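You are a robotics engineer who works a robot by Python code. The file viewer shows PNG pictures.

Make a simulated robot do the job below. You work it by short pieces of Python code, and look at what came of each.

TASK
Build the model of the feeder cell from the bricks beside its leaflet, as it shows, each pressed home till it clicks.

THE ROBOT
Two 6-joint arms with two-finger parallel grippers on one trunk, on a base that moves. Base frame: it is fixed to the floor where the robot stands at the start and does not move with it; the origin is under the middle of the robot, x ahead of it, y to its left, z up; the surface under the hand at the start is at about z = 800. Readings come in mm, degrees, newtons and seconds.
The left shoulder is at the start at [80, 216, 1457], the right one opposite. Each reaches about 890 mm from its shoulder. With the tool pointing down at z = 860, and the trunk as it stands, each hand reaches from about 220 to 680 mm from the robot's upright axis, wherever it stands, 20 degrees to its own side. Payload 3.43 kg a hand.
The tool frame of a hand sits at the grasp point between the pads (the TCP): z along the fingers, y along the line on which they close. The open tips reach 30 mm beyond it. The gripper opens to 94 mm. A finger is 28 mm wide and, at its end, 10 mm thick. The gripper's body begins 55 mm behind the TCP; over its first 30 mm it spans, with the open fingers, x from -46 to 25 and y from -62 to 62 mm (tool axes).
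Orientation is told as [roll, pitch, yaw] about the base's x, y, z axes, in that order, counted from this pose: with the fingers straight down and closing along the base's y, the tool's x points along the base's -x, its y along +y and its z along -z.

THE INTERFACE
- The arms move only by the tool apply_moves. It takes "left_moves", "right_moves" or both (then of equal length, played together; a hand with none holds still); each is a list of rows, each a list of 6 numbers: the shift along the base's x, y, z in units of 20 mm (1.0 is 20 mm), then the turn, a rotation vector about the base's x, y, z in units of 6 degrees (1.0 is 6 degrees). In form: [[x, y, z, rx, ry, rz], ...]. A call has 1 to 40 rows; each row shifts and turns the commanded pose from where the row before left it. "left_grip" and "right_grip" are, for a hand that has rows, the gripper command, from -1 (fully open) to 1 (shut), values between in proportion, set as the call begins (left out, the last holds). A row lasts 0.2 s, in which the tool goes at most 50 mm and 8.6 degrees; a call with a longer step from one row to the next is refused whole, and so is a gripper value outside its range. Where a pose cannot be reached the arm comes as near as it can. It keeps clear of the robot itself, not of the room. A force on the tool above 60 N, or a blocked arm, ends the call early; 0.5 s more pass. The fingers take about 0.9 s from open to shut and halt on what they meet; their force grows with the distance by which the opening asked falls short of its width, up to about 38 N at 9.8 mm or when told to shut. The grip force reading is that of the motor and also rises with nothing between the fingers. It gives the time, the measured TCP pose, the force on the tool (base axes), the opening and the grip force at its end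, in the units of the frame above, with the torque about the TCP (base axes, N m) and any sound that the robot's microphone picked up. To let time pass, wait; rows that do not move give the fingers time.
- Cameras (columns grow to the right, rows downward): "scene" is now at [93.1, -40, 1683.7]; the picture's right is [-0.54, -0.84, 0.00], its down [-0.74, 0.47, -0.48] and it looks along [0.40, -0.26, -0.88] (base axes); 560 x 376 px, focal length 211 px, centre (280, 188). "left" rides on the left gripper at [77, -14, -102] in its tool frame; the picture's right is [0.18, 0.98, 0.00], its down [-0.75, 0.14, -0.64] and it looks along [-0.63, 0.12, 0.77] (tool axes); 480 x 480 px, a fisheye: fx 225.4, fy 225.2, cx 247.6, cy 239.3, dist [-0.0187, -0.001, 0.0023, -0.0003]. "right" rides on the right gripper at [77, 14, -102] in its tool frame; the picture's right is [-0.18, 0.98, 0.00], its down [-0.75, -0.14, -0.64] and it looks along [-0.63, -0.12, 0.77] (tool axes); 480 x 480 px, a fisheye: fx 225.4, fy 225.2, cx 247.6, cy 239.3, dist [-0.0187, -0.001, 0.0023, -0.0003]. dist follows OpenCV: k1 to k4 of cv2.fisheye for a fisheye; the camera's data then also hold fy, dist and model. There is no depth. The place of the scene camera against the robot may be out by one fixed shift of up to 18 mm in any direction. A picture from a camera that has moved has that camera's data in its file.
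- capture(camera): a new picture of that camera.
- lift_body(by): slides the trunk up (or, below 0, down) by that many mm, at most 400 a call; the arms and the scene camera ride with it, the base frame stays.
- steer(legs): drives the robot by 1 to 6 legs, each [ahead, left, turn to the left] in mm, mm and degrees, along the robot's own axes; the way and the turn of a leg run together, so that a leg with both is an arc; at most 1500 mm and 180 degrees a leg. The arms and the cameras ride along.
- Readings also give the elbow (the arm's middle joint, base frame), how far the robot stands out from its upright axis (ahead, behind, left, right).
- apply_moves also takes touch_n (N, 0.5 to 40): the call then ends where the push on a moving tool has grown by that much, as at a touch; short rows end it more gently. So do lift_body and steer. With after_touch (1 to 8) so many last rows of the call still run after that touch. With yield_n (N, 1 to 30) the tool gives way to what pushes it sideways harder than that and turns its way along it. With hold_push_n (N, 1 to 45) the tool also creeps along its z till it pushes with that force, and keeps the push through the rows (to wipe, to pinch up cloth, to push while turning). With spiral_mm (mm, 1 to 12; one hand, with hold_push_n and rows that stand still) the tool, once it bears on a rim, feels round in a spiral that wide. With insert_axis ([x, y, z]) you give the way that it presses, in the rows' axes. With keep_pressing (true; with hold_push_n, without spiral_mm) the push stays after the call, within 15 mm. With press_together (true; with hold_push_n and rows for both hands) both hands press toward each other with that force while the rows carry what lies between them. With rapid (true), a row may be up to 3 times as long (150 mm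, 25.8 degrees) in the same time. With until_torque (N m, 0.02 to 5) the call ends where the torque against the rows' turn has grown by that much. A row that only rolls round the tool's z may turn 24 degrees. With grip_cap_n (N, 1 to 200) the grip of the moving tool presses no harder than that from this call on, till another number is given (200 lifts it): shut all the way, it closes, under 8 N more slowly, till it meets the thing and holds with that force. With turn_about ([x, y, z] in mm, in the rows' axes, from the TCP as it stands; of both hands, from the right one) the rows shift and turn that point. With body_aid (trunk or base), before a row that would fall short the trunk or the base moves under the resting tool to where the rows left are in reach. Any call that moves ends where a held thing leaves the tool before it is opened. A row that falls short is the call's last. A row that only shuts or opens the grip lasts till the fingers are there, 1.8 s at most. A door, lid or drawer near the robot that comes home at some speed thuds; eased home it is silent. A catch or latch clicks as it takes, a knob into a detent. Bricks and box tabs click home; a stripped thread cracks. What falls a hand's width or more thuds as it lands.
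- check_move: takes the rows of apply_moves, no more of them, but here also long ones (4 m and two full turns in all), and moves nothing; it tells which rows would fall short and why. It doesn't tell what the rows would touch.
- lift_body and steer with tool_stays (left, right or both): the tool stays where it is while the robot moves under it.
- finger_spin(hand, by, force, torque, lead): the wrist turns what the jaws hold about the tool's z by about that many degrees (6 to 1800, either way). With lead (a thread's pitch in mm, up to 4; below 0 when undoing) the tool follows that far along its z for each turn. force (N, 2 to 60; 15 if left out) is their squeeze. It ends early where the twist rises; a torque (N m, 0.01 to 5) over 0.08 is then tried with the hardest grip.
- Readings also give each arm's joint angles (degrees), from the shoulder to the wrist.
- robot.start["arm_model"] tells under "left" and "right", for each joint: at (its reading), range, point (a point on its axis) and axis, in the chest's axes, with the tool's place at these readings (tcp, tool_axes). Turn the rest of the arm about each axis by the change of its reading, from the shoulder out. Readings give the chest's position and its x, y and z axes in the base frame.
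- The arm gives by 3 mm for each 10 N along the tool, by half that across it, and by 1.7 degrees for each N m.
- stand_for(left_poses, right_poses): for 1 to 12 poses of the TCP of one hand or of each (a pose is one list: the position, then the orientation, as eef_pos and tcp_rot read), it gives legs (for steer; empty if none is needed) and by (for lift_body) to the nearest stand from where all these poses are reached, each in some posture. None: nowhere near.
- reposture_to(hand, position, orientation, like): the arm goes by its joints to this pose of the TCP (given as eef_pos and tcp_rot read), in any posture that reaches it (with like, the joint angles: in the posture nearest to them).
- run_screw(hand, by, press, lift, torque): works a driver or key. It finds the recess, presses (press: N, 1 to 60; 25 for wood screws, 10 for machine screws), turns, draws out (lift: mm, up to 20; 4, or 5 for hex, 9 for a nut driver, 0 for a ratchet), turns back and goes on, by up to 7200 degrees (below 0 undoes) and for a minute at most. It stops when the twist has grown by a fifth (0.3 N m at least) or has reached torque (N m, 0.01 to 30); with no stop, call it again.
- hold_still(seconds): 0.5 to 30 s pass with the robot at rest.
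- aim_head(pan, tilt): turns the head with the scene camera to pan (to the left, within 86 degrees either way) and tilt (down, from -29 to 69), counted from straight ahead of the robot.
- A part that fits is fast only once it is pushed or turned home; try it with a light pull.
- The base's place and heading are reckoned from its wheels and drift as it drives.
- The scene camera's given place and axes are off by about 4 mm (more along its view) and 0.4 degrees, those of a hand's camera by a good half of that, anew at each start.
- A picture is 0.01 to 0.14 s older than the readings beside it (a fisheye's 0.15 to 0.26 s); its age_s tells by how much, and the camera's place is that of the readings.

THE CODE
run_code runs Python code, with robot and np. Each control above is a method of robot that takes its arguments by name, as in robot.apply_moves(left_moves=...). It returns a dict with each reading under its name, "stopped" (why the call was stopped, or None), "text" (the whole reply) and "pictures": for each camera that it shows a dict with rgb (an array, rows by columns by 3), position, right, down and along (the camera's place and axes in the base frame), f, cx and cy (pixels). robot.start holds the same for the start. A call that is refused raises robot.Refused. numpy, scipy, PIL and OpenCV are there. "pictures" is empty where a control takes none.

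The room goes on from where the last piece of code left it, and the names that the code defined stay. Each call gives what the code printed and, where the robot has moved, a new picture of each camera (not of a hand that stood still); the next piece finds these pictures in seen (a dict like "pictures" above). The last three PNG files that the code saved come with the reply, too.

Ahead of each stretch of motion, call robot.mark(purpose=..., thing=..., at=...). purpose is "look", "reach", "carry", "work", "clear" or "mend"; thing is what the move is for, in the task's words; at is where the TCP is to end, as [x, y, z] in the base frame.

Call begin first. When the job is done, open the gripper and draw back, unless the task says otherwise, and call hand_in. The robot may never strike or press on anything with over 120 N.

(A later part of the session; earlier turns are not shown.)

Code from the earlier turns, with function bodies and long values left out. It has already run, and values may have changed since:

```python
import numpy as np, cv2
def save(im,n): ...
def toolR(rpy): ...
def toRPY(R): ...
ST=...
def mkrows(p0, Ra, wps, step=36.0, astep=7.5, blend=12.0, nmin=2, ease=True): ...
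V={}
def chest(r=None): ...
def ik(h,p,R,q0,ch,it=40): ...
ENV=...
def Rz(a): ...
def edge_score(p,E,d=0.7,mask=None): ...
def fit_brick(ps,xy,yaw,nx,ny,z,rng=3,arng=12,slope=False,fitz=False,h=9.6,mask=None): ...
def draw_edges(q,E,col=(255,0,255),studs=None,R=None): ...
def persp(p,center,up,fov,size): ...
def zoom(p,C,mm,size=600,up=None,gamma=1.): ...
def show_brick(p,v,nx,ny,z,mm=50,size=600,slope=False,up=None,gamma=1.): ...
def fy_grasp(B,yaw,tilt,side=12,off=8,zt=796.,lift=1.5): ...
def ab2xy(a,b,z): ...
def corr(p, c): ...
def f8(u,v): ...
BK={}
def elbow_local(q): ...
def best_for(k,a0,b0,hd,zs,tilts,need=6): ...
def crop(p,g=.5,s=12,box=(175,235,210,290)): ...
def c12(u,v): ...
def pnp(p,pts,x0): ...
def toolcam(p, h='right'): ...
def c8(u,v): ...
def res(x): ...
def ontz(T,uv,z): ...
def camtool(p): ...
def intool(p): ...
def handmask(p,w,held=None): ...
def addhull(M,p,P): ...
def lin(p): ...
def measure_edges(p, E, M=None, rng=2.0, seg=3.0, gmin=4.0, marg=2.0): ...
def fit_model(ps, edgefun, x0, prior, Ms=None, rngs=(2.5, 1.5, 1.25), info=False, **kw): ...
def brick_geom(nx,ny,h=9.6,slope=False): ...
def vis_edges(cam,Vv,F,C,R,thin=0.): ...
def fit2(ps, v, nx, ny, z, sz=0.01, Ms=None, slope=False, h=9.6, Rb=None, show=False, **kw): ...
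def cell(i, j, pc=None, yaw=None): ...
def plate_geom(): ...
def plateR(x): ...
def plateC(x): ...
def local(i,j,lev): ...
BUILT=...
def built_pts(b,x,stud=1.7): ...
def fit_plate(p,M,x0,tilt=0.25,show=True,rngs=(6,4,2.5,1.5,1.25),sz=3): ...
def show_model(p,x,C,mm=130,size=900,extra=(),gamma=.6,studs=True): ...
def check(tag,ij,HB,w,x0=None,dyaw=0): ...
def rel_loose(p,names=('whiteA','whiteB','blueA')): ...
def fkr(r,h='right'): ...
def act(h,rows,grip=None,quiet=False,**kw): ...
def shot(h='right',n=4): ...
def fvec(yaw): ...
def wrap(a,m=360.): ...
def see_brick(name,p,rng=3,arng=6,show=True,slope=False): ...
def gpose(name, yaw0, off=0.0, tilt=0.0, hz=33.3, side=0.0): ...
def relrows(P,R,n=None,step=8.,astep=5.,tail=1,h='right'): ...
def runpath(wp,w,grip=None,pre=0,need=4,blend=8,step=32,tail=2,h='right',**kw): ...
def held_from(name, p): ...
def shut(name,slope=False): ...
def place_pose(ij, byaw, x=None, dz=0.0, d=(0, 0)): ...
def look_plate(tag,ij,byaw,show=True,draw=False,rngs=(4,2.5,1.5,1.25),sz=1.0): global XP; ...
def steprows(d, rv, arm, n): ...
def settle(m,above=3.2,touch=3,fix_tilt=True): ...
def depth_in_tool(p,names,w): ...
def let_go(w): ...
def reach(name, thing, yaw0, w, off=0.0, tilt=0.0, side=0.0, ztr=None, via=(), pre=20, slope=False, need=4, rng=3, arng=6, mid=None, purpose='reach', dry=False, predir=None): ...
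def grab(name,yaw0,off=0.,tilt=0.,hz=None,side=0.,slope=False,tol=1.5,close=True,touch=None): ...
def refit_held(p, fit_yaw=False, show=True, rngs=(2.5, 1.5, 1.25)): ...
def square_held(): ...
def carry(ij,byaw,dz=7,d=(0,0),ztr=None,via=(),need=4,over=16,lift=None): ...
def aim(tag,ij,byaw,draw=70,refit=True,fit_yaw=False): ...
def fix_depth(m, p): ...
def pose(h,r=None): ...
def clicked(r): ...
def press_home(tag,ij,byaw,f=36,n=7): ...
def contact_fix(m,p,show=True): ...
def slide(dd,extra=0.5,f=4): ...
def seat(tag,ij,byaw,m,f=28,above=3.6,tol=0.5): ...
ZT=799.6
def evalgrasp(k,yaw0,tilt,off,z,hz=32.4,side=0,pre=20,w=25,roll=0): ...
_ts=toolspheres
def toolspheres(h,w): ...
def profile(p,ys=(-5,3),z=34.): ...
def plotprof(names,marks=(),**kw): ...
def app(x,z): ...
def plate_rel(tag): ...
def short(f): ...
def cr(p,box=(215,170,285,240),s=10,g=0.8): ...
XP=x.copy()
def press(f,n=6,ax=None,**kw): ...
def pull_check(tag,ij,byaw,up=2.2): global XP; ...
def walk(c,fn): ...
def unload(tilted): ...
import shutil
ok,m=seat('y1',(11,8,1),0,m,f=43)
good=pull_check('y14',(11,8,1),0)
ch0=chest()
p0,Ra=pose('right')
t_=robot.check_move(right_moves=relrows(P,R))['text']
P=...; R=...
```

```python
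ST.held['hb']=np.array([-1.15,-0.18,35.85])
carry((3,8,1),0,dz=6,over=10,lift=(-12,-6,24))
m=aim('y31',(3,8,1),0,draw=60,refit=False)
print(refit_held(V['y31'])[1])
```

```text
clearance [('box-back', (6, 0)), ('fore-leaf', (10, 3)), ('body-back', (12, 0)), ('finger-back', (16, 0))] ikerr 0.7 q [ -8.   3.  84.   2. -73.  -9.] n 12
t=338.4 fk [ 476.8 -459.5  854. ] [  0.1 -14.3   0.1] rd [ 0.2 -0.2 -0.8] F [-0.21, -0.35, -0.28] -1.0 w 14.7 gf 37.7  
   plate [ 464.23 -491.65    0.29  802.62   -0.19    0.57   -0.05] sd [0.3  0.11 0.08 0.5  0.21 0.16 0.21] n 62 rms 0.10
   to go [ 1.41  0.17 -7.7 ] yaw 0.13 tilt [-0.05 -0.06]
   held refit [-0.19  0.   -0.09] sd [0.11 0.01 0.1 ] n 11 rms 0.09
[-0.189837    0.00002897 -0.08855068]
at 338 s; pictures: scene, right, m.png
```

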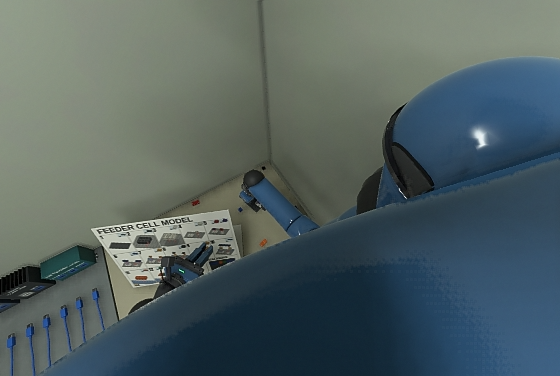

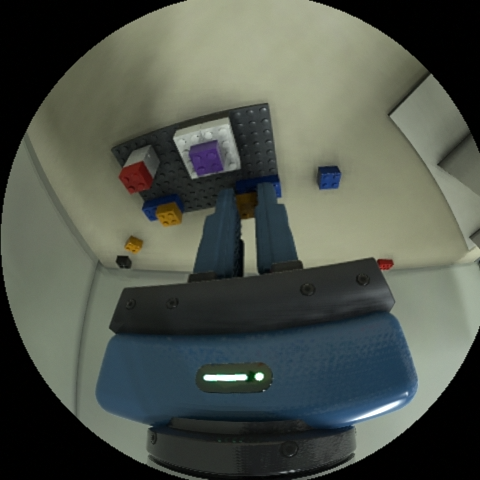

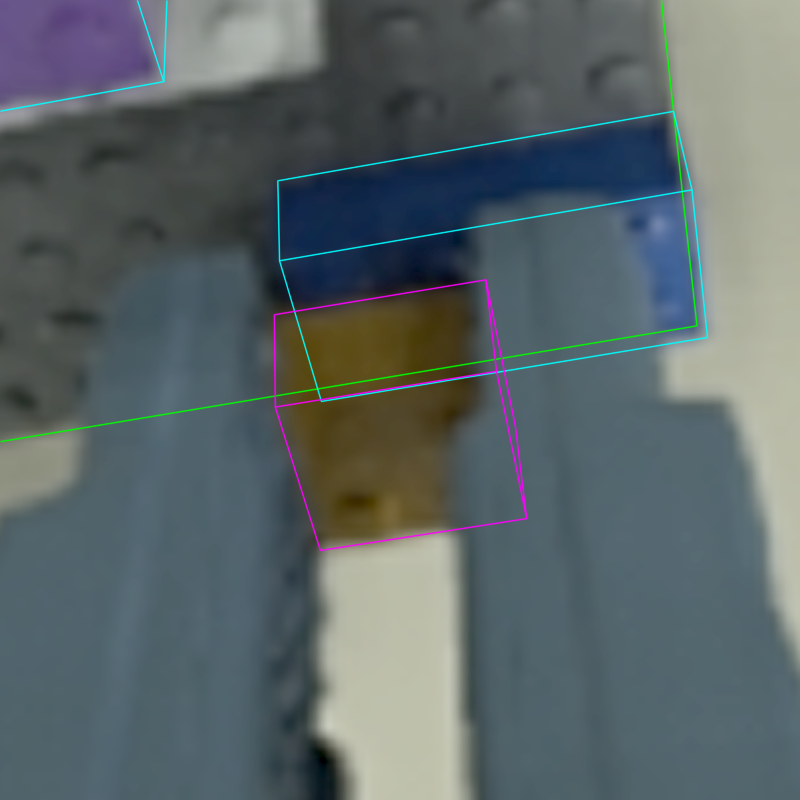

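```python
ok,m=seat('y3',(3,8,1),0,m,f=42)
print(ok)
if ok:
    good=pull_check('y34',(3,8,1),0); print(good,XP)
```

```text
t=340.4 fk [ 479.  -459.4  848.4] [  0.1 -14.3   0.1] rd [ 0.8  0.4 -0.3] F [-0.2, -0.6, 1.0] 1.0 w 14.7 gf 37.8  stopped in row 7 (right hand): the force on the tool changed by as much as was asked; the commanded pose now lies on the row's line, as far along as t
   to go [ 0.19 -0.   -1.44] yaw -0.07 tilt [-0.05 -0.06]
   if on the studs: [ 0.44 -0.04 -1.7 ]
t=341.9 fk [ 477.7 -458.   845.1] [ -0.3 -16.4   0.1] rd [ 1.1 -0.4 -0.3] F [-1.15, -0.03, 29.76] 42.3 w 14.7 gf 37.9 HEARD click 
   moment [0.01, -0.36, 0.02]
   to go [-0.23  0.08  0.76] yaw -0.07 tilt [0.24 2.01]
True
   to go [-0.14  0.05  0.72] yaw -0.06 tilt [0.09 0.24]
   to go [-0.17  0.06  0.76] yaw -0.06 tilt [0.03 0.2 ]
   pull: force before 0.8 after -0.3, hand rose 0.5, gap grew -0.04 [None, None, None]
True [ 463.32031533 -491.99024418    0.03715987  803.28475755    0.            0.        ]
at 345 s; pictures: scene, right, m.png
```

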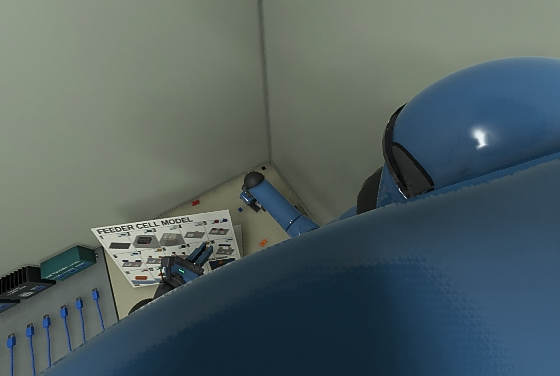

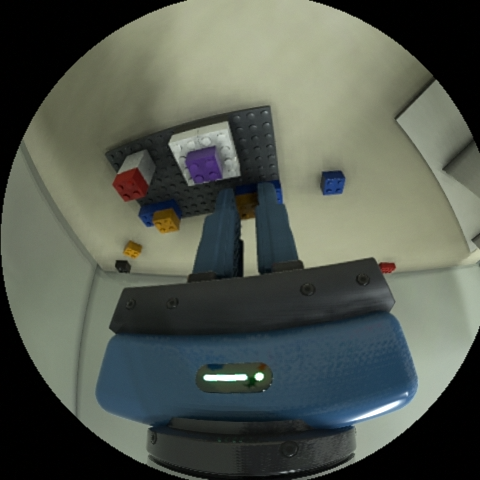

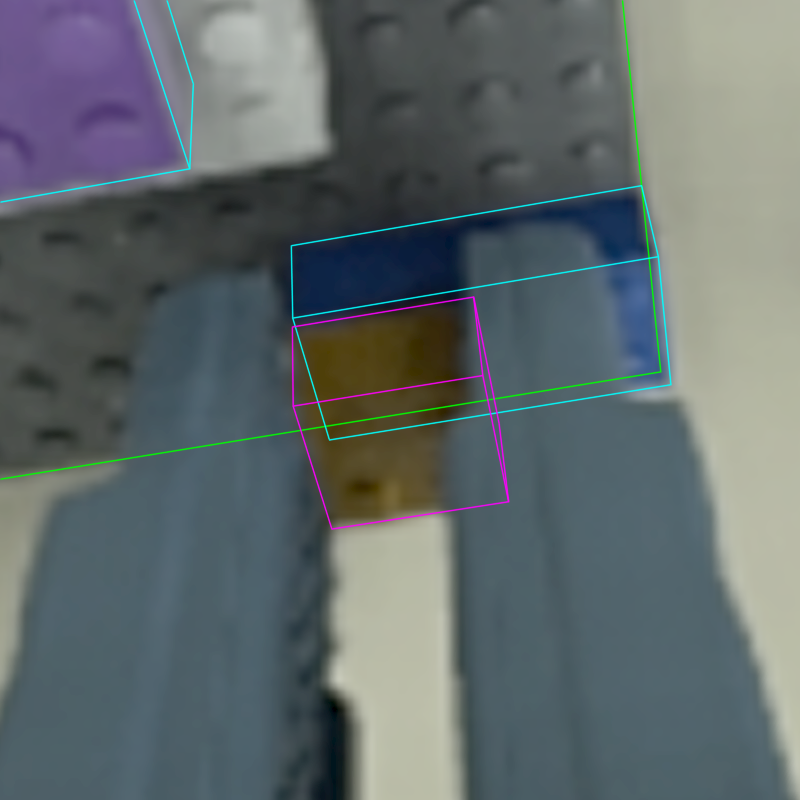

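```python
ch0=chest()
p0,Ra=pose('right')
for tilt,off,side in ((-14,2,15),(-15,2,15),(-16,2,15),(-16,2,17)):
    w_=16+2*side+7
    print(tilt,off,side,evalgrasp('k2B',-16,tilt,off,ch0[0][2],hz=31.7,side=side,w=w_))
    P,R=gpose('k2B',-16,off,tilt,31.7,side)
    rows=mkrows(p0,Ra,[(p0+[0,0,28],Ra),(P+[-6,4,40],R),(P+[0,0,20],R),(P,R)],32,7.8,8)
    print('     ',np.round(P,1),len(rows),robot.check_move(right_moves=rows)['text'][:130])
short(_ts); print(ENV)
```

```text
-14 2 15 (0.0021370659204135215, [(6, 'box-back'), (17, 'body-right'), (17, 'finger-back')], 46)
      [ 559.5 -613.3  833.8] 10 every row is in reach
-15 2 15 (0.0014984515674678236, [(8, 'box-back'), (17, 'body-right'), (17, 'finger-back')], 47)
      [ 559.  -613.1  833.9] 10 every row is in reach
-16 2 15 (0.0011593886459115705, [(9, 'box-back'), (17, 'body-right'), (17, 'finger-back')], 48)
      [ 558.5 -613.   834. ] 10 every row is in reach
-16 2 17 (0.0010880540990866462, [(9, 'box-back'), (17, 'finger-back'), (19, 'body-right')], 49)
      [ 559.1 -611.1  834. ] 10 every row is in reach
toolspheres: h 'right' bool(==) jif_false2 1 jump_forward1 -1 ->s; max 52 w 2 / 16 + C2 ->hw; 'finger' boxpts (-14, 14) w 2 / w 2 / 10 + btuple2 (5, 30) (3, 2, 2) C4 0 btuple3 'finger' boxpts (-14, 14) w unary_negative 2 / 10 - w unary_negative 2 / btuple2 (5, 30) (3, 2, 2) C4 0 btuple3 'finger' boxpts (-14, 14) w 2 / w 2 / 15 + btuple2 (-55, 5) (2, 2, 3) C4 0 btuple3 'finger' boxpts (-14, 14) w unary_negative 2 / 15 - w unary_negative 2 / btuple2 (-55, 5) (2, 2, 3) C4 0 btuple3 'body' boxpts (-25, 25) hw unary_negative hw btuple2 (-75, -53) (3, 7, 2) C4 0 btuple3 'body' boxpts (-25, 25) (-49, 49) (-105, -75) (3, 7, 2) C4 0 btuple3 'box' boxpts (-46, -25) (-32, 32) (-88, -55) (2, 4, 3) C4 0 btuple3 'cam' np array|self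 84 14 s * -111.0 blist3 blist1 C1 24 btuple3 'cam' np array|self 55 10 s * -120.0 blist3 blist1 C1 8 btuple3 'flange' np array|self (-125.0, -145, -165) get_iter z swap2 blist0 swap2 get_iter for_iter8 ->z; 0 0 z blist3 list_append2 jump_backward10 end_for ; swap2 ->z; C1 35 btuple3 blist10 return_value swap2 ; swap2 ->z; reraise0

{'corner': array([ 577., -684.]), 'a': array([ 0.961, -0.277]), 'b': array([0.277, 0.961]), 'back': 745.0, 'right': np.float64(-503.372), 'BL': array([557.4,  95.2, 803. ]), 'lex': array([-0.62235696, -0.78273356,  0.        ]), 'lup': array([ 0.39136678, -0.31117848,  0.8660254 ]), 'ln': array([-0.67786714,  0.53897693,  0.5       ]), 'zt': 799.6}
at 345 s; pictures: scene
```

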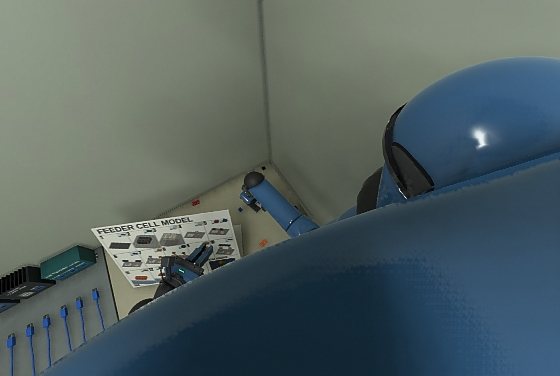

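```python
let_go(24)
HZ=31.7
reach('k2B','black 2x2',-16,49,off=2,tilt=-15,side=13,ztr=872)
p=V['k2B_far']; print('yel2',end=''); see_brick('yel2',p,rng=2,arng=4)
```

```text
clearance [('box-back', (8, 9)), ('body-right', (15, 9)), ('finger-back', (17, 9)), ('finger-right', (27, 7))] ikerr 0.0 q [  7.  25.  54.   2. -64.  -8.] n 10
t=349.5 fk [ 558.8 -614.7  853.6] [  0.2 -14.4 -15.7] rd [0.4 0.1 0. ] F [0.27, 0.06, -0.14] -0.5 w 48.8 gf 0.1  
   fit [ 563.3  -630.02  -16.43  799.6    -0.49] sd [0.09 0.1  0.86 0.01 0.07] n 18 rms 0.30
yel2   fit [ 533.29 -592.55  -57.79  799.6    -0.3 ] sd [0.05 0.05 0.46 0.01 0.06] n 30 rms 0.18
at 350 s; pictures: scene, right, f.png
```

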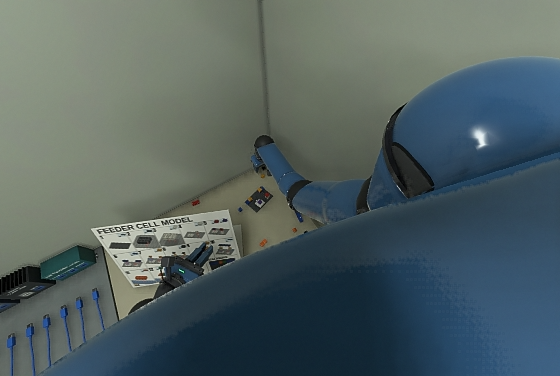

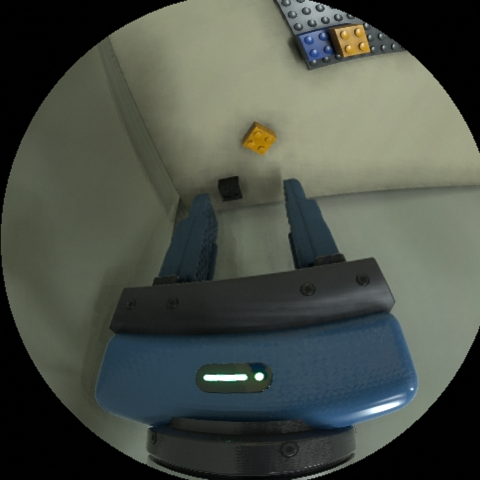

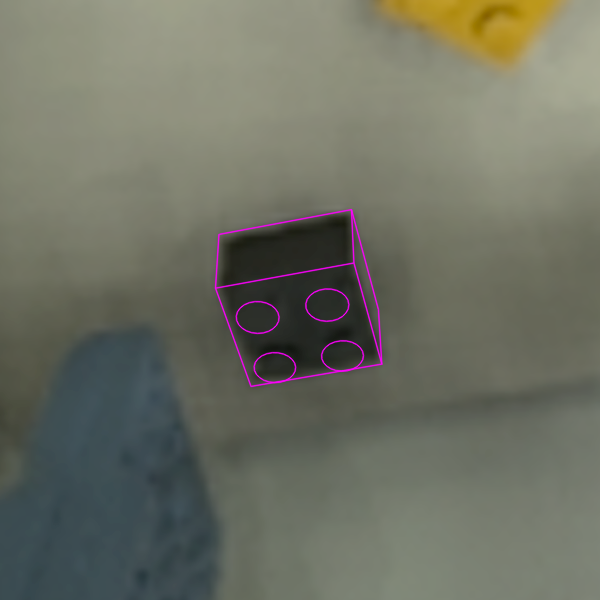

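```python
grab('k2B',-16,off=1.8,tilt=-15,hz=31.7,side=13,tol=3,close=False)
hb_,_=held_from('k2B',V['k2B_pre'])
if abs(hb_[1])<16 and not ST.last['stopped']:
    r=act('right',[[0.0]*6],grip=1,grip_cap_n=7)
    if r['right_gripper_width']>16.2: r=act('right',[[0.0]*6],grip=1,grip_cap_n=7)
    p=V['k2B_held']=shot(n=6); Pc,Rc=camtool(p)
    v_=BK['k2B']['v'].copy(); y_=Rc[:,1]; v_[:2]-=y_[:2]*((np.array([v_[0],v_[1],ZT+5])-Pc)@y_); BK['k2B']['v']=v_
    see_brick('k2B',p,rng=0)
    hb,hR=held_from('k2B',p); print(np.round(hb,2))
    ST.held=dict(name='k2B',hb=hb,R=hR,nx=2,ny=2,slope=False)
    save(show_brick(p,BK['k2B']['v'],2,2,ZT,60,600,gamma=0.5),'g.png')
```

```text
t=351.0 fk [ 557.3 -615.1  834.2] [ -0.1 -15.4 -16.5] rd [ 0.2  0.7 -0.3] F [-0.21, -0.31, 0.23] 0.1 w 48.8 gf 0.2  
   fit [ 564.01 -630.64  -15.27  799.6    -0.38] sd [0.08 0.11 0.82 0.01 0.07] n 16 rms 0.16
   brick in tool [ -1.27 -12.91  36.22] yaw off 1.19
t=354.0 fk [ 557.5 -614.3  834.1] [ -0.1 -15.2 -16.4] rd [0.4 0.3 0. ] F [-0.03, -0.08, 0.1] 1.1 w 15.4 gf 5.6  
   fit [ 568.74 -617.67  -14.66  799.6    -0.3 ] sd [1.28 4.85 2.63 0.01 0.12] n 7 rms 0.06
[-2.26  0.04 36.35]
at 354 s; pictures: scene, right, g.png
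```

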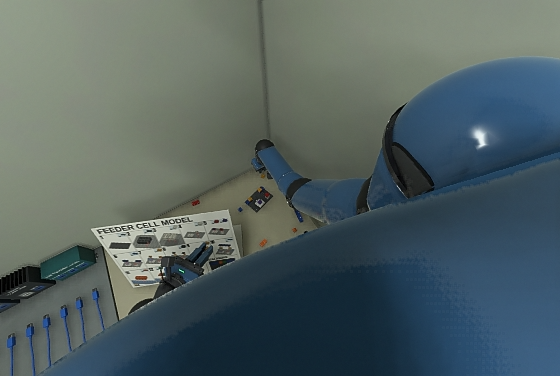

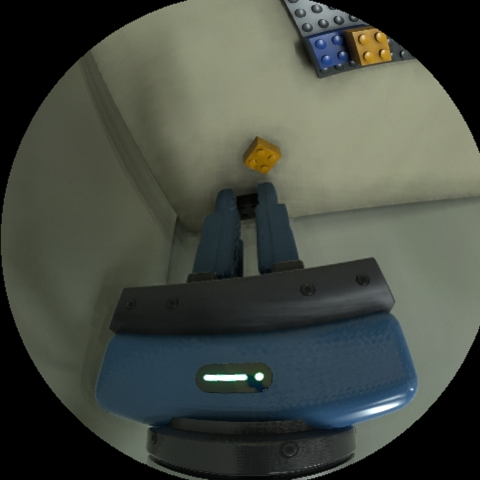

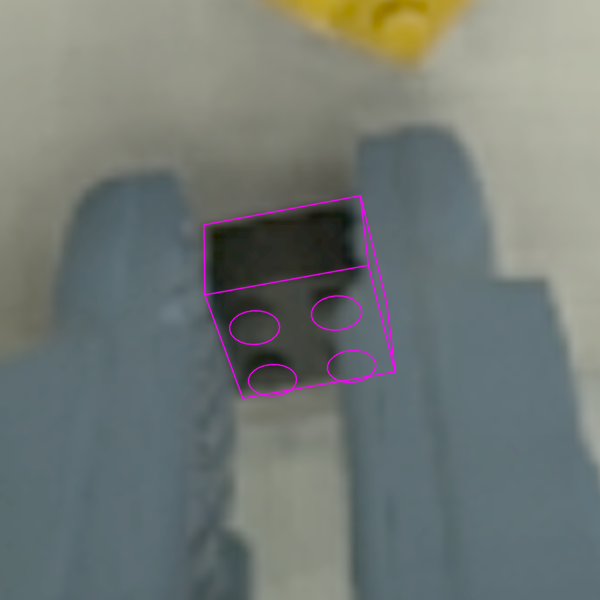

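```python
square_held(); print(toRPY(place_pose((11,8,2),0)[1]))
carry((11,8,2),0,dz=6,over=9,lift=(-1,1,28))
m=aim('kb1',(11,8,2),0,draw=60,refit=False)
print(refit_held(V['kb1'])[1])
```

```text
[ -0.         -15.20463741   0.03715987]
clearance [('box-back', (9, 0)), ('body-right', (15, 0)), ('finger-back', (18, 0)), ('body-back', (29, 1))] ikerr 0.0 q [  2.   5.  84.   5. -74. -19.] n 10
t=356.1 fk [ 475.8 -523.2  863.1] [ -0.3 -15.2   0.1] rd [-0.3 -0.2  0. ] F [-0.12, 0.17, 0.59] 0.3 w 14.5 gf 34.9  
   plate [ 463.59 -491.52    0.1   802.75   -0.28    0.51   -0.04] sd [0.25 0.07 0.08 0.41 0.22 0.15 0.18] n 76 rms 0.08
   to go [ 0.24  0.18 -6.73] yaw 0.03 tilt [0.27 0.03]
   held refit [ 0.11  0.   -0.32] sd [0.15 0.01 0.14] n 12 rms 0.09
[ 0.10876347  0.00002566 -0.32302149]
at 356 s; pictures: scene, right, m.png
```

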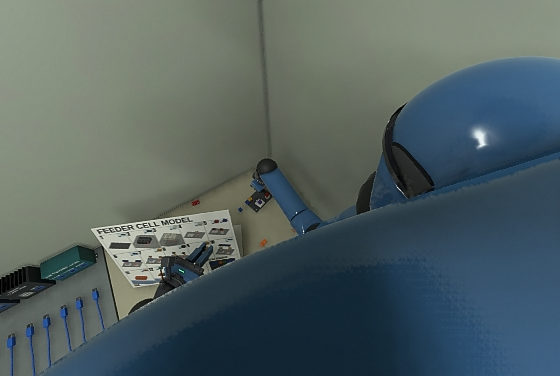

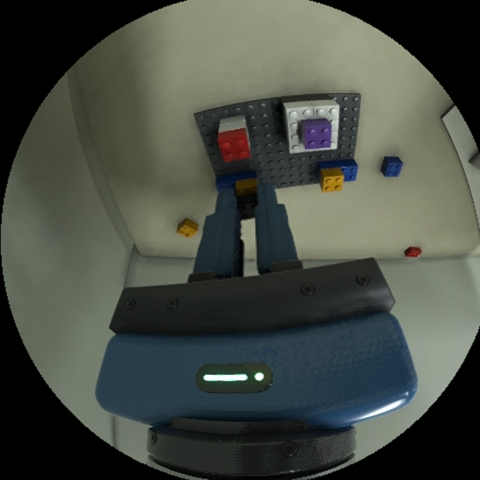

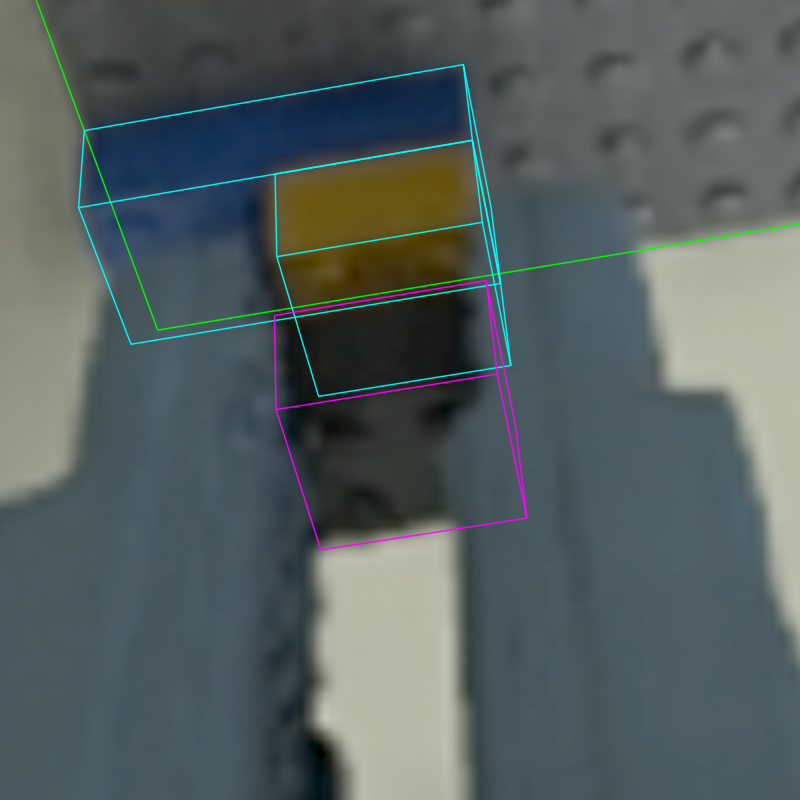

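```python
ok,m=seat('kb',(11,8,2),0,m,f=42)
print(ok)
if ok:
    good=pull_check('kb4',(11,8,2),0); print(good,XP)
```

```text
t=358.1 fk [ 475.8 -523.3  857.4] [ -0.3 -15.3   0.1] rd [-0.2  0.8  0.1] F [-0.5, -0.2, 0.3] 0.3 w 14.5 gf 34.5  stopped in row 7 (right hand): the force on the tool changed by as much as was asked; the commanded pose now lies on the row's line, as far along as t
   to go [-0.33  0.17 -1.06] yaw 0.14 tilt [0.27 0.09]
   if on the studs: [ 0.32  0.08 -1.7 ]
t=359.6 fk [ 475.3 -523.1  854.4] [ -0.3 -17.6   0.2] rd [ 0.  -0.4 -0. ] F [-0.12, 2.16, 27.81] 41.9 w 14.5 gf 34.5 HEARD click 
   moment [0.09, -0.51, 0.07]
   to go [-0.54  0.28  1.14] yaw 0.10 tilt [0.28 2.4 ]
True
   to go [-0.45  0.13  1.06] yaw 0.10 tilt [0.15 0.2 ]
   to go [-0.53  0.14  1.16] yaw 0.07 tilt [0.09 0.11]
   pull: force before 0.7 after 0.2, hand rose 1.3, gap grew -0.10 [None, 'pop', None]
   POP
False [ 462.73151715 -491.46706481    0.08079395  803.14025006    0.            0.        ]
at 363 s; pictures: scene, right, m.png
```

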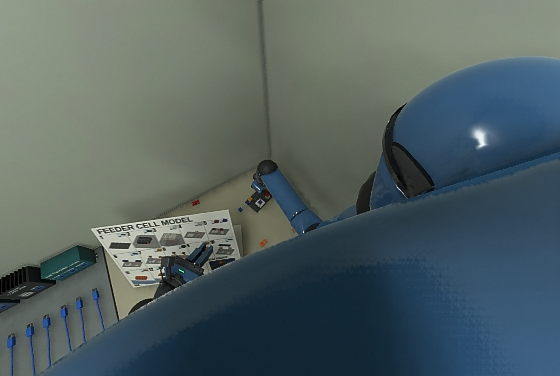

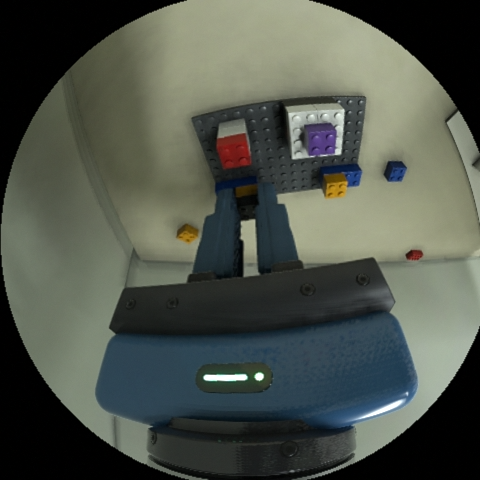

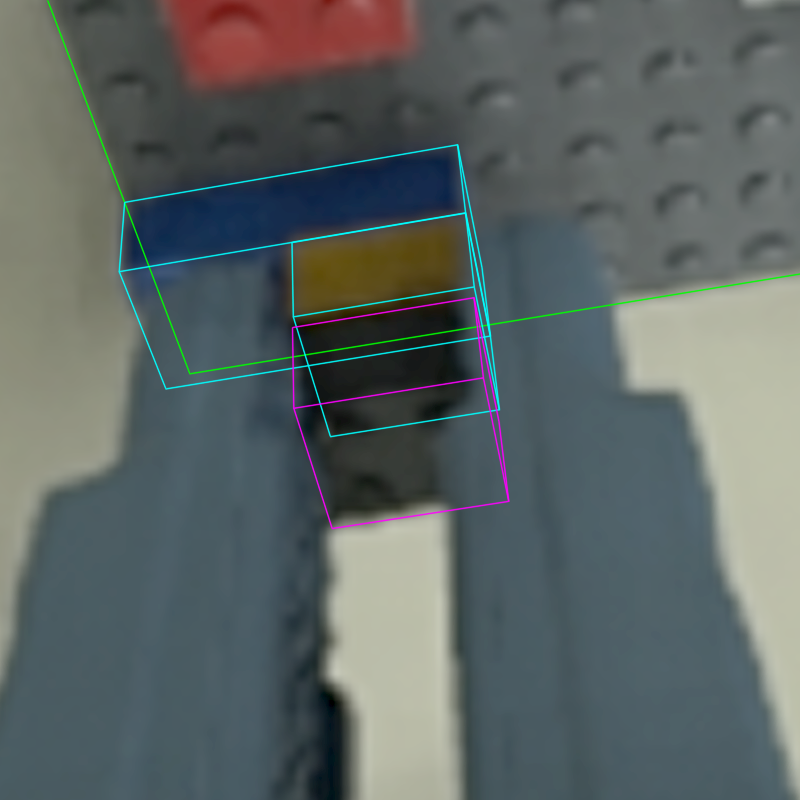

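```python
def top_press(ij,thing,yaw=None,f=44,d=(0,0),rise=14,purpose='mend'):
    global XP
    p0,Ra=pose('right')
    if yaw is None: yaw=XP[2]+90*round((toRPY(Ra)[2]-XP[2])/90)
    Rv=toolR([0,0,yaw])
    Tt=plateR(XP)@local(*ij)+plateC(XP); zt_=ZT+3.2+9.6*(ij[2]+1)+1.7+30.7
    top_=np.array([Tt[0]+d[0]+0.6,Tt[1]+d[1],zt_])
    robot.mark(purpose=purpose,thing=thing,at=list(top_))
    act('right',mkrows(p0,Ra,[(p0+[0,0,rise],Ra)],step=10,ease=False),quiet=True)
    runpath([(top_+[0,0,4],Rv)],20,grip=1,grip_cap_n=20,tail=2,step=8)
    p=V['top']=shot(n=6)
    x=fit_plate(p,handmask(p,p['w']),[XP[0],XP[1],XP[2],ZT+3.2,*(Rz(yaw)@np.array([-0.1,0.4,0]))[:2]],sz=1,show=False); XP=x.copy(); XP[4:]=0
    e=camtool(p)[0]-(plateR(x)@local(*ij)+plateC(x))-[d[0],d[1],0]; print('   tool vs place',np.round(e,2),'w',p['w'])
    if np.hypot(e[0]-0.5,e[1])>2.2 or p['w']>3: return None
    robot.mark(purpose='work',thing=thing,at=list(top_))
    r1=press(f,9); print('   ',r1['right_force'],r1['right_moment'])
    r2=press(1,6,quiet=True); print('    unload',r2['right_force'],r2.get('heard'))
    return r1.get('heard'),r2.get('heard')
H=ST.held; BUILT.append((H['name'],11,8,2,2,2,0,False))
let_go(24)
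print(top_press((11,8,2),'black 2x2'))
```

```text
clearance [('upper-right', (70, 0)), ('body-right', (72, 0)), ('fore-right', (76, 0)), ('box-back', (82, 5))] ikerr 0.0 q [ -1.  15.  73.   0. -87. -15.] n 6
t=366.2 fk [ 486.7 -523.7  868. ] [ 0.2  0.3 -0.1] rd [-0.8  0.6 -0.4] F [-0.11, -0.4, -0.13] -0.2 w 0.0 gf 21.7  
   tool vs place [ 0.14 -0.6  44.52] w 0.0
t=368.1 fk [ 484.9 -524.5  863.4] [-0.2 -0.7 -0.1] rd [ 0.1 -0.4 -0.3] F [-2.22, 0.01, 31.99] 44.2 w 0.0 gf 21.8 HEARD click 
    [-3.0, 0.0, 44.2] [-0.01, 0.08, -0.01]
    unload [0.3, -0.7, 2.2] None
('click', None)
at 370 s; pictures: scene, right
```

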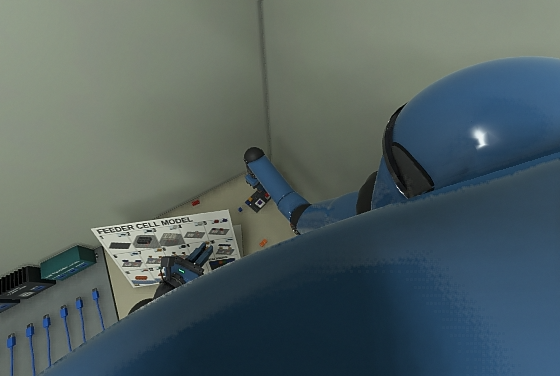

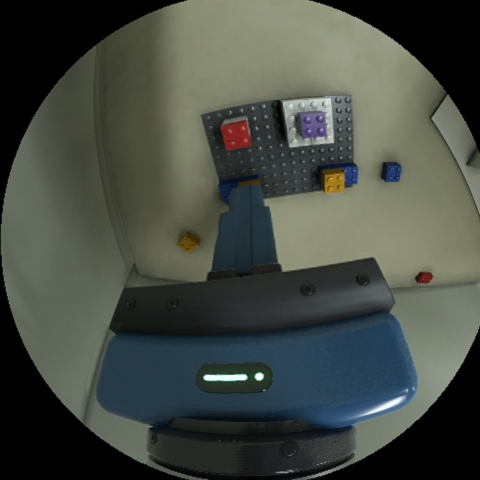

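```python
ch0=chest(); p0,Ra=pose('right'); print(ch0[0])
short(elbow_local)
print({k:np.round(BK[k]['v'],1).tolist() for k in BK})
def elb(k,yaw0,tilt,off,z_,dz=0,hz=33):
    ch_=(np.array([ch0[0][0],ch0[0][1],z_]),ch0[1]); P_,R_=gpose(k,yaw0,off,tilt,hz,0)
    q,e=ik('right',P_+[0,0,dz],R_,np.array([-15,0,90,0,-60,-yaw0-16.]),ch_)
    return np.round(elbow_local(q)),np.round(q)
for z_ in (1465,1490,1505):
    for y0 in (-28,-118):
        print(z_,y0,evalgrasp('k2A',y0,0,0,z_,hz=33),elb('k2A',y0,0,0,z_,25))
    print('   yel2',evalgrasp('yel2',-57,0,0,z_,hz=33))
for y0 in (-28,-118):
    P,R=gpose('k2A',y0,0,0,33,0)
    rows=mkrows(p0,Ra,[(p0+[0,0,14],Ra),(P+[10,0,40],R),(P+[0,0,20],R),(P,R)],32,7.8,8)
    print('     ',np.round(P,1),len(rows),robot.check_move(right_moves=rows)['text'][:400])
```

```text
[  41.9 -176.3 1464.3]
elbow_local: fk 'right' q chof 0 0 0 0 C4 C3 2 [] 3 [] return_value

{'blackA': [292.5, -487.0, 111.0], 'blackB': [241.4, -443.5, 8.2], 'whiteA': [393.0, -380.3, -6.2], 'whiteB': [375.3, -427.5, 111.4], 'w2A': [361.0, -521.1, 17.6], 'w2B': [591.2, -447.3, -27.8], 'purple': [300.2, -434.5, -3.1], 'red': [644.8, -336.2, -28.9], 'blueA': [390.5, -579.3, -18.8], 'blueB': [575.8, -543.2, -7.1], 'yel1': [467.3, -602.9, 14.5], 'yel2': [533.3, -592.5, -57.8], 'yel3': [630.9, -382.5, -35.9], 'k2A': [197.7, -506.0, -28.1], 'k2B': [568.7, -617.7, -14.7], 'beam': [277.8, -552.3, -26.1], 'orange': [306.0, -355.5, 89.3], 'green': [242.5, -379.5, 50.1], 'slope': [244.2, -486.1, -13.6], 'spareB': [488.6, -395.4, -3.7], 'spareR': [667.0, -284.6, 68.6]}
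1465 -28 (0.0030870844413591605, [(16, 'body-right'), (36, 'fore-right'), (37, 'flange-right')], 108) (array([ -53., -169., -336.]), array([ 19., -28., 113.,   0., -85.,  -8.]))
1465 -118 (0.0030488223866735054, [(22, 'box-right'), (36, 'fore-right'), (37, 'body-right')], 108) (array([ -53., -170., -336.]), array([ 19., -28., 113.,   0., -85.,  82.]))
   yel2 (0.004254907587298456, [(15, 'body-back'), (20, 'box-back'), (26, 'body-right')], 39)
1490 -28 (0.0007901573810630938, [(16, 'body-right'), (36, 'fore-right'), (37, 'flange-right')], 103) (array([ -47., -171., -338.]), array([ 19., -28., 108.,   0., -80.,  -8.]))
1490 -118 (0.0007771928374127447, [(22, 'box-right'), (36, 'fore-right'), (37, 'body-right')], 103) (array([ -47., -171., -338.]), array([ 19., -27., 108.,   0., -80.,  82.]))
   yel2 (0.030166743171335744, [(15, 'body-back'), (20, 'box-back'), (26, 'body-right')], 19)
1505 -28 (0.0003099795271626955, [(16, 'body-right'), (36, 'fore-right'), (37, 'flange-right')], 99) (array([ -43., -173., -340.]), array([ 19., -27., 105.,   0., -78.,  -8.]))
1505 -118 (0.0003014802686052945, [(22, 'box-right'), (36, 'fore-right'), (37, 'body-right')], 99) (array([ -43., -173., -340.]), array([ 19., -27., 105.,   0., -78.,  82.]))
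   yel2 (16.369446894469, [(15, 'body-back'), (20, 'box-back'), (26, 'body-right')], 22)
      [ 197.7 -506.   832.6] 13 every row is in reach
      [ 197.7 -506.   832.6] 19 right hand would fall short: row 18 (row 18: the arm would meet the robot's body; short by 4.0 mm and 0.0 degrees; another posture of the arm reaches the last pose; with body_aid the robot looks for a place from which the rows are in reach)
at 370 s; pictures: scene
```

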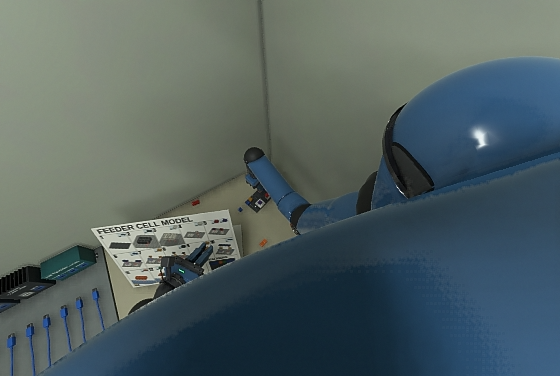

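```python
P,R=gpose('k2A',-28,0,0,33,0)
for d_ in ([0,0,0],[-3,0,0],[-6,0,0],[-10,0,0],[0,0,20],[-4,0,20],[0,0,30],[6,0,30]):
    rows=mkrows(p0,Ra,[(p0+[0,0,14],Ra),(P+[30,0,40],R),(P+d_,R)],32,7.8,8)
    print(d_,robot.check_move(right_moves=rows)['text'][:130])
```

```text
[0, 0, 0] every row is in reach
[-3, 0, 0] right hand would fall short: row 13 (row 13: the arm would meet the robot's body; short by 5.0 mm and 0.0 degrees; no clear postur
[-6, 0, 0] right hand would fall short: row 13 (row 13: the arm would meet the robot's body; short by 9.0 mm and 0.0 degrees; no clear postur
[-10, 0, 0] right hand would fall short: row 12, 13 (row 12: the arm would meet the robot's body; short by 6.0 mm and 0.0 degrees; no clear po
[0, 0, 20] every row is in reach
[-4, 0, 20] right hand would fall short: row 12 (row 12: the arm would meet the robot's body; short by 8.0 mm and 0.0 degrees; no clear postur
[0, 0, 30] right hand would fall short: row 12 (row 12: the arm would meet the robot's body; short by 3.0 mm and 0.0 degrees; the last pose i
[6, 0, 30] every row is in reach
at 370 s; pictures: scene
```

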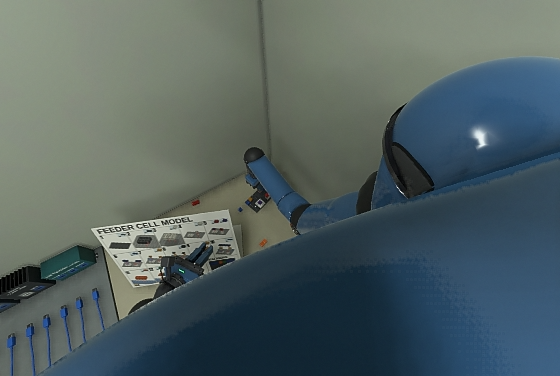

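```python
P,R=gpose('k2A',-28,0,3.5,32.6,0); okk=True
for d_ in ([0,0,0],[-5,0,0],[-4,0,22]):
    rows=mkrows(p0,Ra,[(p0+[0,0,14],Ra),(P+[30,0,40],R),(P+d_,R)],32,7.8,8)
    t_=robot.check_move(right_moves=rows)['text']; print(d_,t_[:130]); okk&='every row' in t_
if okk:
    HZ=32.6
    reach('k2A','black 2x2',-28,24,off=0,tilt=3.5,ztr=880,rng=5,arng=8)
    p=V['k2A_far']
    for k in ('beam','green'): print(k,end=''); see_brick(k,p,rng=3,arng=5)
    save(zoom(p,np.array([244,-486,ZT+5]),50,700,gamma=0.8)['rgb'],'z1.png')
```

```text
[0, 0, 0] every row is in reach
[-5, 0, 0] every row is in reach
[-4, 0, 22] every row is in reach
clearance [('body-right', (14, 11)), ('fore-right', (33, 13)), ('flange-right', (34, 11)), ('box-right', (40, 11))] ikerr 0.0 q [ 19. -26. 111.  -0. -88.  -7.] n 14
t=373.5 fk [ 200.1 -507.   852.8] [ -0.1   3.1 -28. ] rd [ 0.7  0.5 -0.8] F [0.15, 0.09, -0.22] -1.1 w 23.7 gf 0.2  
   fit [ 197.11 -506.31  -29.53  799.6    -0.32] sd [0.08 0.07 0.61 0.01 0.06] n 24 rms 0.14
beam   fit [ 277.38 -551.85  -28.91  799.6    -0.04] sd [0.2  0.28 0.68 0.01 0.09] n 31 rms 0.38
green   fit [ 241.71 -380.52   51.17  799.6    -0.21] sd [0.07 0.07 0.65 0.01 0.06] n 24 rms 0.16
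at 374 s; pictures: scene, right, f.png, z1.png
```

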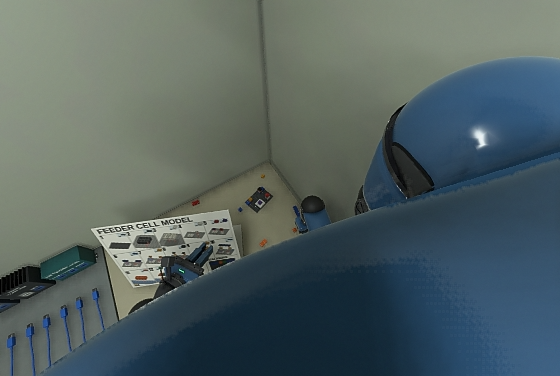

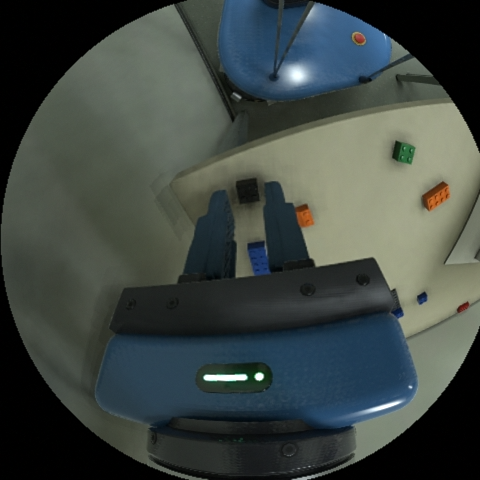

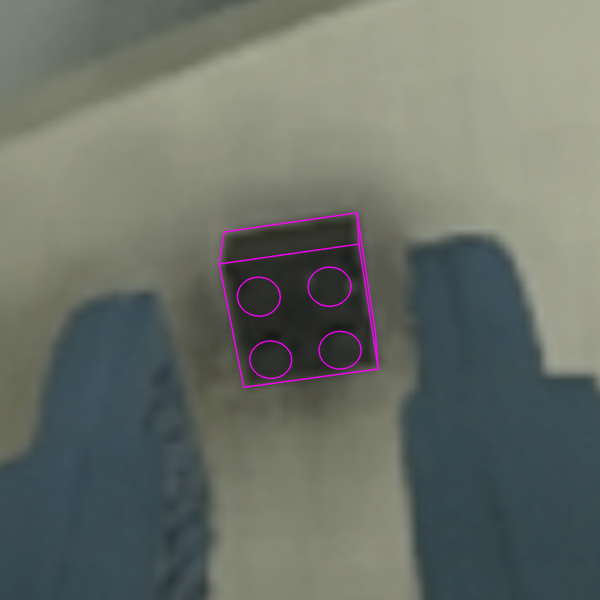

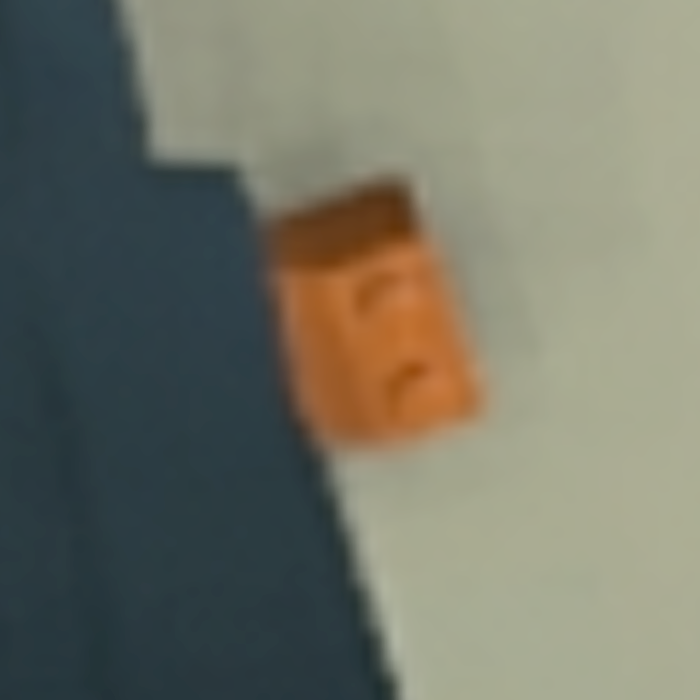

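```python
H=grab('k2A',-28,off=0,tilt=3.5,hz=32.6,tol=3)
if H:
    square_held(); print(H['hb'])
    by=min((0,90,-90,180),key=lambda b_:abs(toRPY(place_pose((3,8,2),b_)[1])[2])); print(by,toRPY(place_pose((3,8,2),by)[1]))
    carry((3,8,2),by,dz=6,ztr=880,lift=(8,1,26),via=[(np.array([330,-484,880.]),toolR([0,3.5,-12]))])
    m=aim('ka1',(3,8,2),by,draw=60,refit=False)
    print(refit_held(V['ka1'])[1])
```

```text
t=375.1 fk [ 198.4 -507.2  833.6] [  0.    3.6 -29.7] rd [-0.1  0.1 -0.7] F [-0.3, -0.17, 0.48] -0.5 w 23.7 gf 0.0  
   fit [ 197.11 -506.38  -29.25  799.6    -0.31] sd [0.09 0.1  0.82 0.01 0.1 ] n 24 rms 0.38
   brick in tool [-0.57  0.05 34.07] yaw off 0.45
t=376.2 fk [ 198.6 -507.3  833.8] [  0.    3.6 -29.7] rd [ 0.1 -0.  -0.6] F [0.04, 0.11, 0.06] 0.9 w 15.6 gf 5.5  
   fit [ 197.72 -506.79  -30.5   799.6    -0.04] sd [2.56 4.33 1.88 0.01 0.14] n 7 rms 0.08
   held [-1.11 -0.01 34.18] yaw off -0.81
[-1.11053848 -0.18       34.17562842]
0 [0.         3.55269049 0.04028046]
clearance [('body-right', (13, 0)), ('fore-right', (32, 0)), ('flange-right', (33, 0)), ('box-right', (38, 0))] ikerr 0.0 q [-10.  15.  71.  -0. -90.  -7.] n 16
t=379.5 fk [ 488.1 -458.6  864.1] [0.1 3.6 0.1] rd [0.9 0.4 0.3] F [0.46, -0.3, -0.39] 0.5 w 14.5 gf 34.3  
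   plate [ 461.81 -490.08    0.31  803.59   -0.21    0.43   -0.18] sd [0.21 0.13 0.05 0.73 0.27 0.22 0.22] n 53 rms 0.11
   to go [-1.28  0.86 -7.38] yaw 0.18 tilt [-0.12 -0.05]
   held refit [ 0.19 -0.   -0.14] sd [0.07 0.01 0.09] n 11 rms 0.11
[ 0.19091977 -0.00001379 -0.14475585]
at 380 s; pictures: scene, right, g.png, m.png
```

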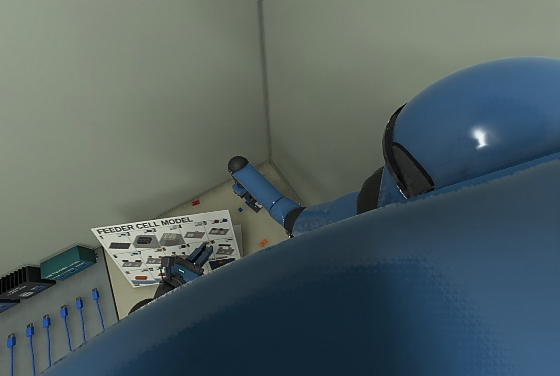

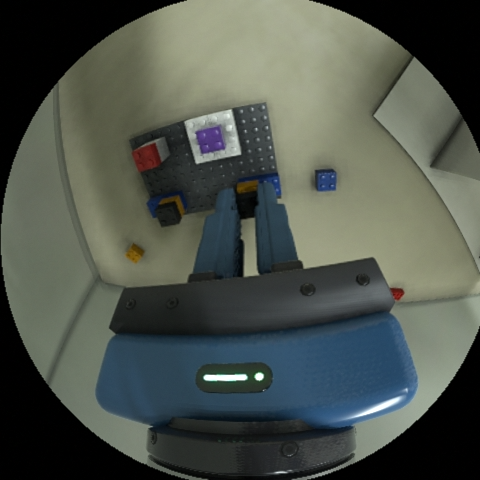

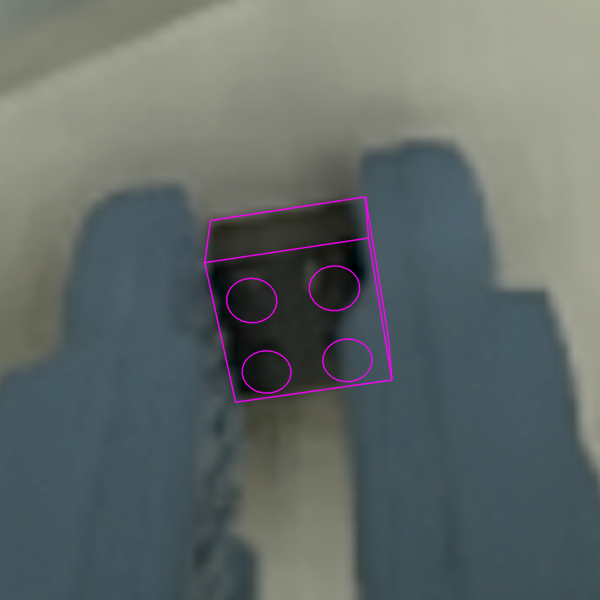

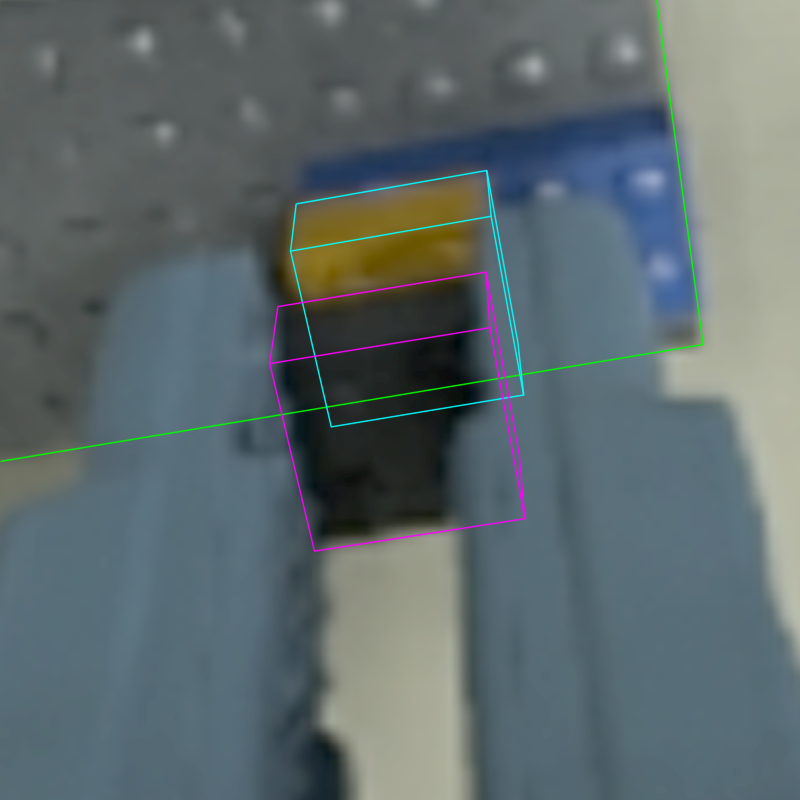

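```python
ST.held['hb'][0]=-0.88
m=aim('ka1',(3,8,2),0,draw=False,refit=False)
ok,m=seat('ka',(3,8,2),0,m,f=42)
print(ok)
if ok:
    good=pull_check('ka4',(3,8,2),0); print(good,XP)
```

```text
plate [ 461.8  -490.08    0.31  803.61   -0.21    0.43   -0.19] sd [0.21 0.14 0.05 0.74 0.27 0.22 0.23] n 53 rms 0.11
   to go [-1.06  0.86 -7.38] yaw 0.18 tilt [-0.12 -0.05]
t=381.5 fk [ 486.1 -458.2  857.9] [0.1 3.7 0.1] rd [0.4 0.3 0.8] F [0.1, -0.5, 1.0] 1.0 w 14.5 gf 34.2  stopped in row 7 (right hand): the force on the tool changed by as much as was asked; the commanded pose now lies on the row's line, as far along as t
   to go [ 0.31 -0.13 -1.25] yaw 0.27 tilt [-0.07 -0.11]
   if on the studs: [ 0.53 -0.17 -1.7 ]
t=383.1 fk [ 487.  -458.4  856.6] [0.1 3.6 0.1] rd [-0.4  0.2  0.2] F [-0.5, -0.39, 3.93] 3.8 w 14.5 gf 34.6  
   to go [-0.43  0.25 -0.36] yaw 0.25 tilt [-0.06 -0.1 ]
   sank 0.90
t=384.8 fk [ 486.8 -457.9  854.9] [-0.2  3.   0.2] rd [-0.   0.   0.3] F [-2.73, -0.21, 33.54] 42.2 w 14.5 gf 35.2 HEARD click 
   moment [0.01, 0.14, 0.02]
   to go [-0.38  0.25  1.12] yaw 0.19 tilt [0.17 0.6 ]
True
   to go [-0.57  0.38  1.21] yaw 0.21 tilt [ 0.12 -0.42]
   to go [-0.74  0.47  1.68] yaw 0.25 tilt [ 0.07 -0.47]
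   pull: force before 0.7 after 0.1, hand rose 0.3, gap grew -0.48 [None, None, None]
True [ 461.72368386 -490.34766916    0.31224542  803.78515301    0.            0.        ]
at 388 s; pictures: scene, right, m.png
```

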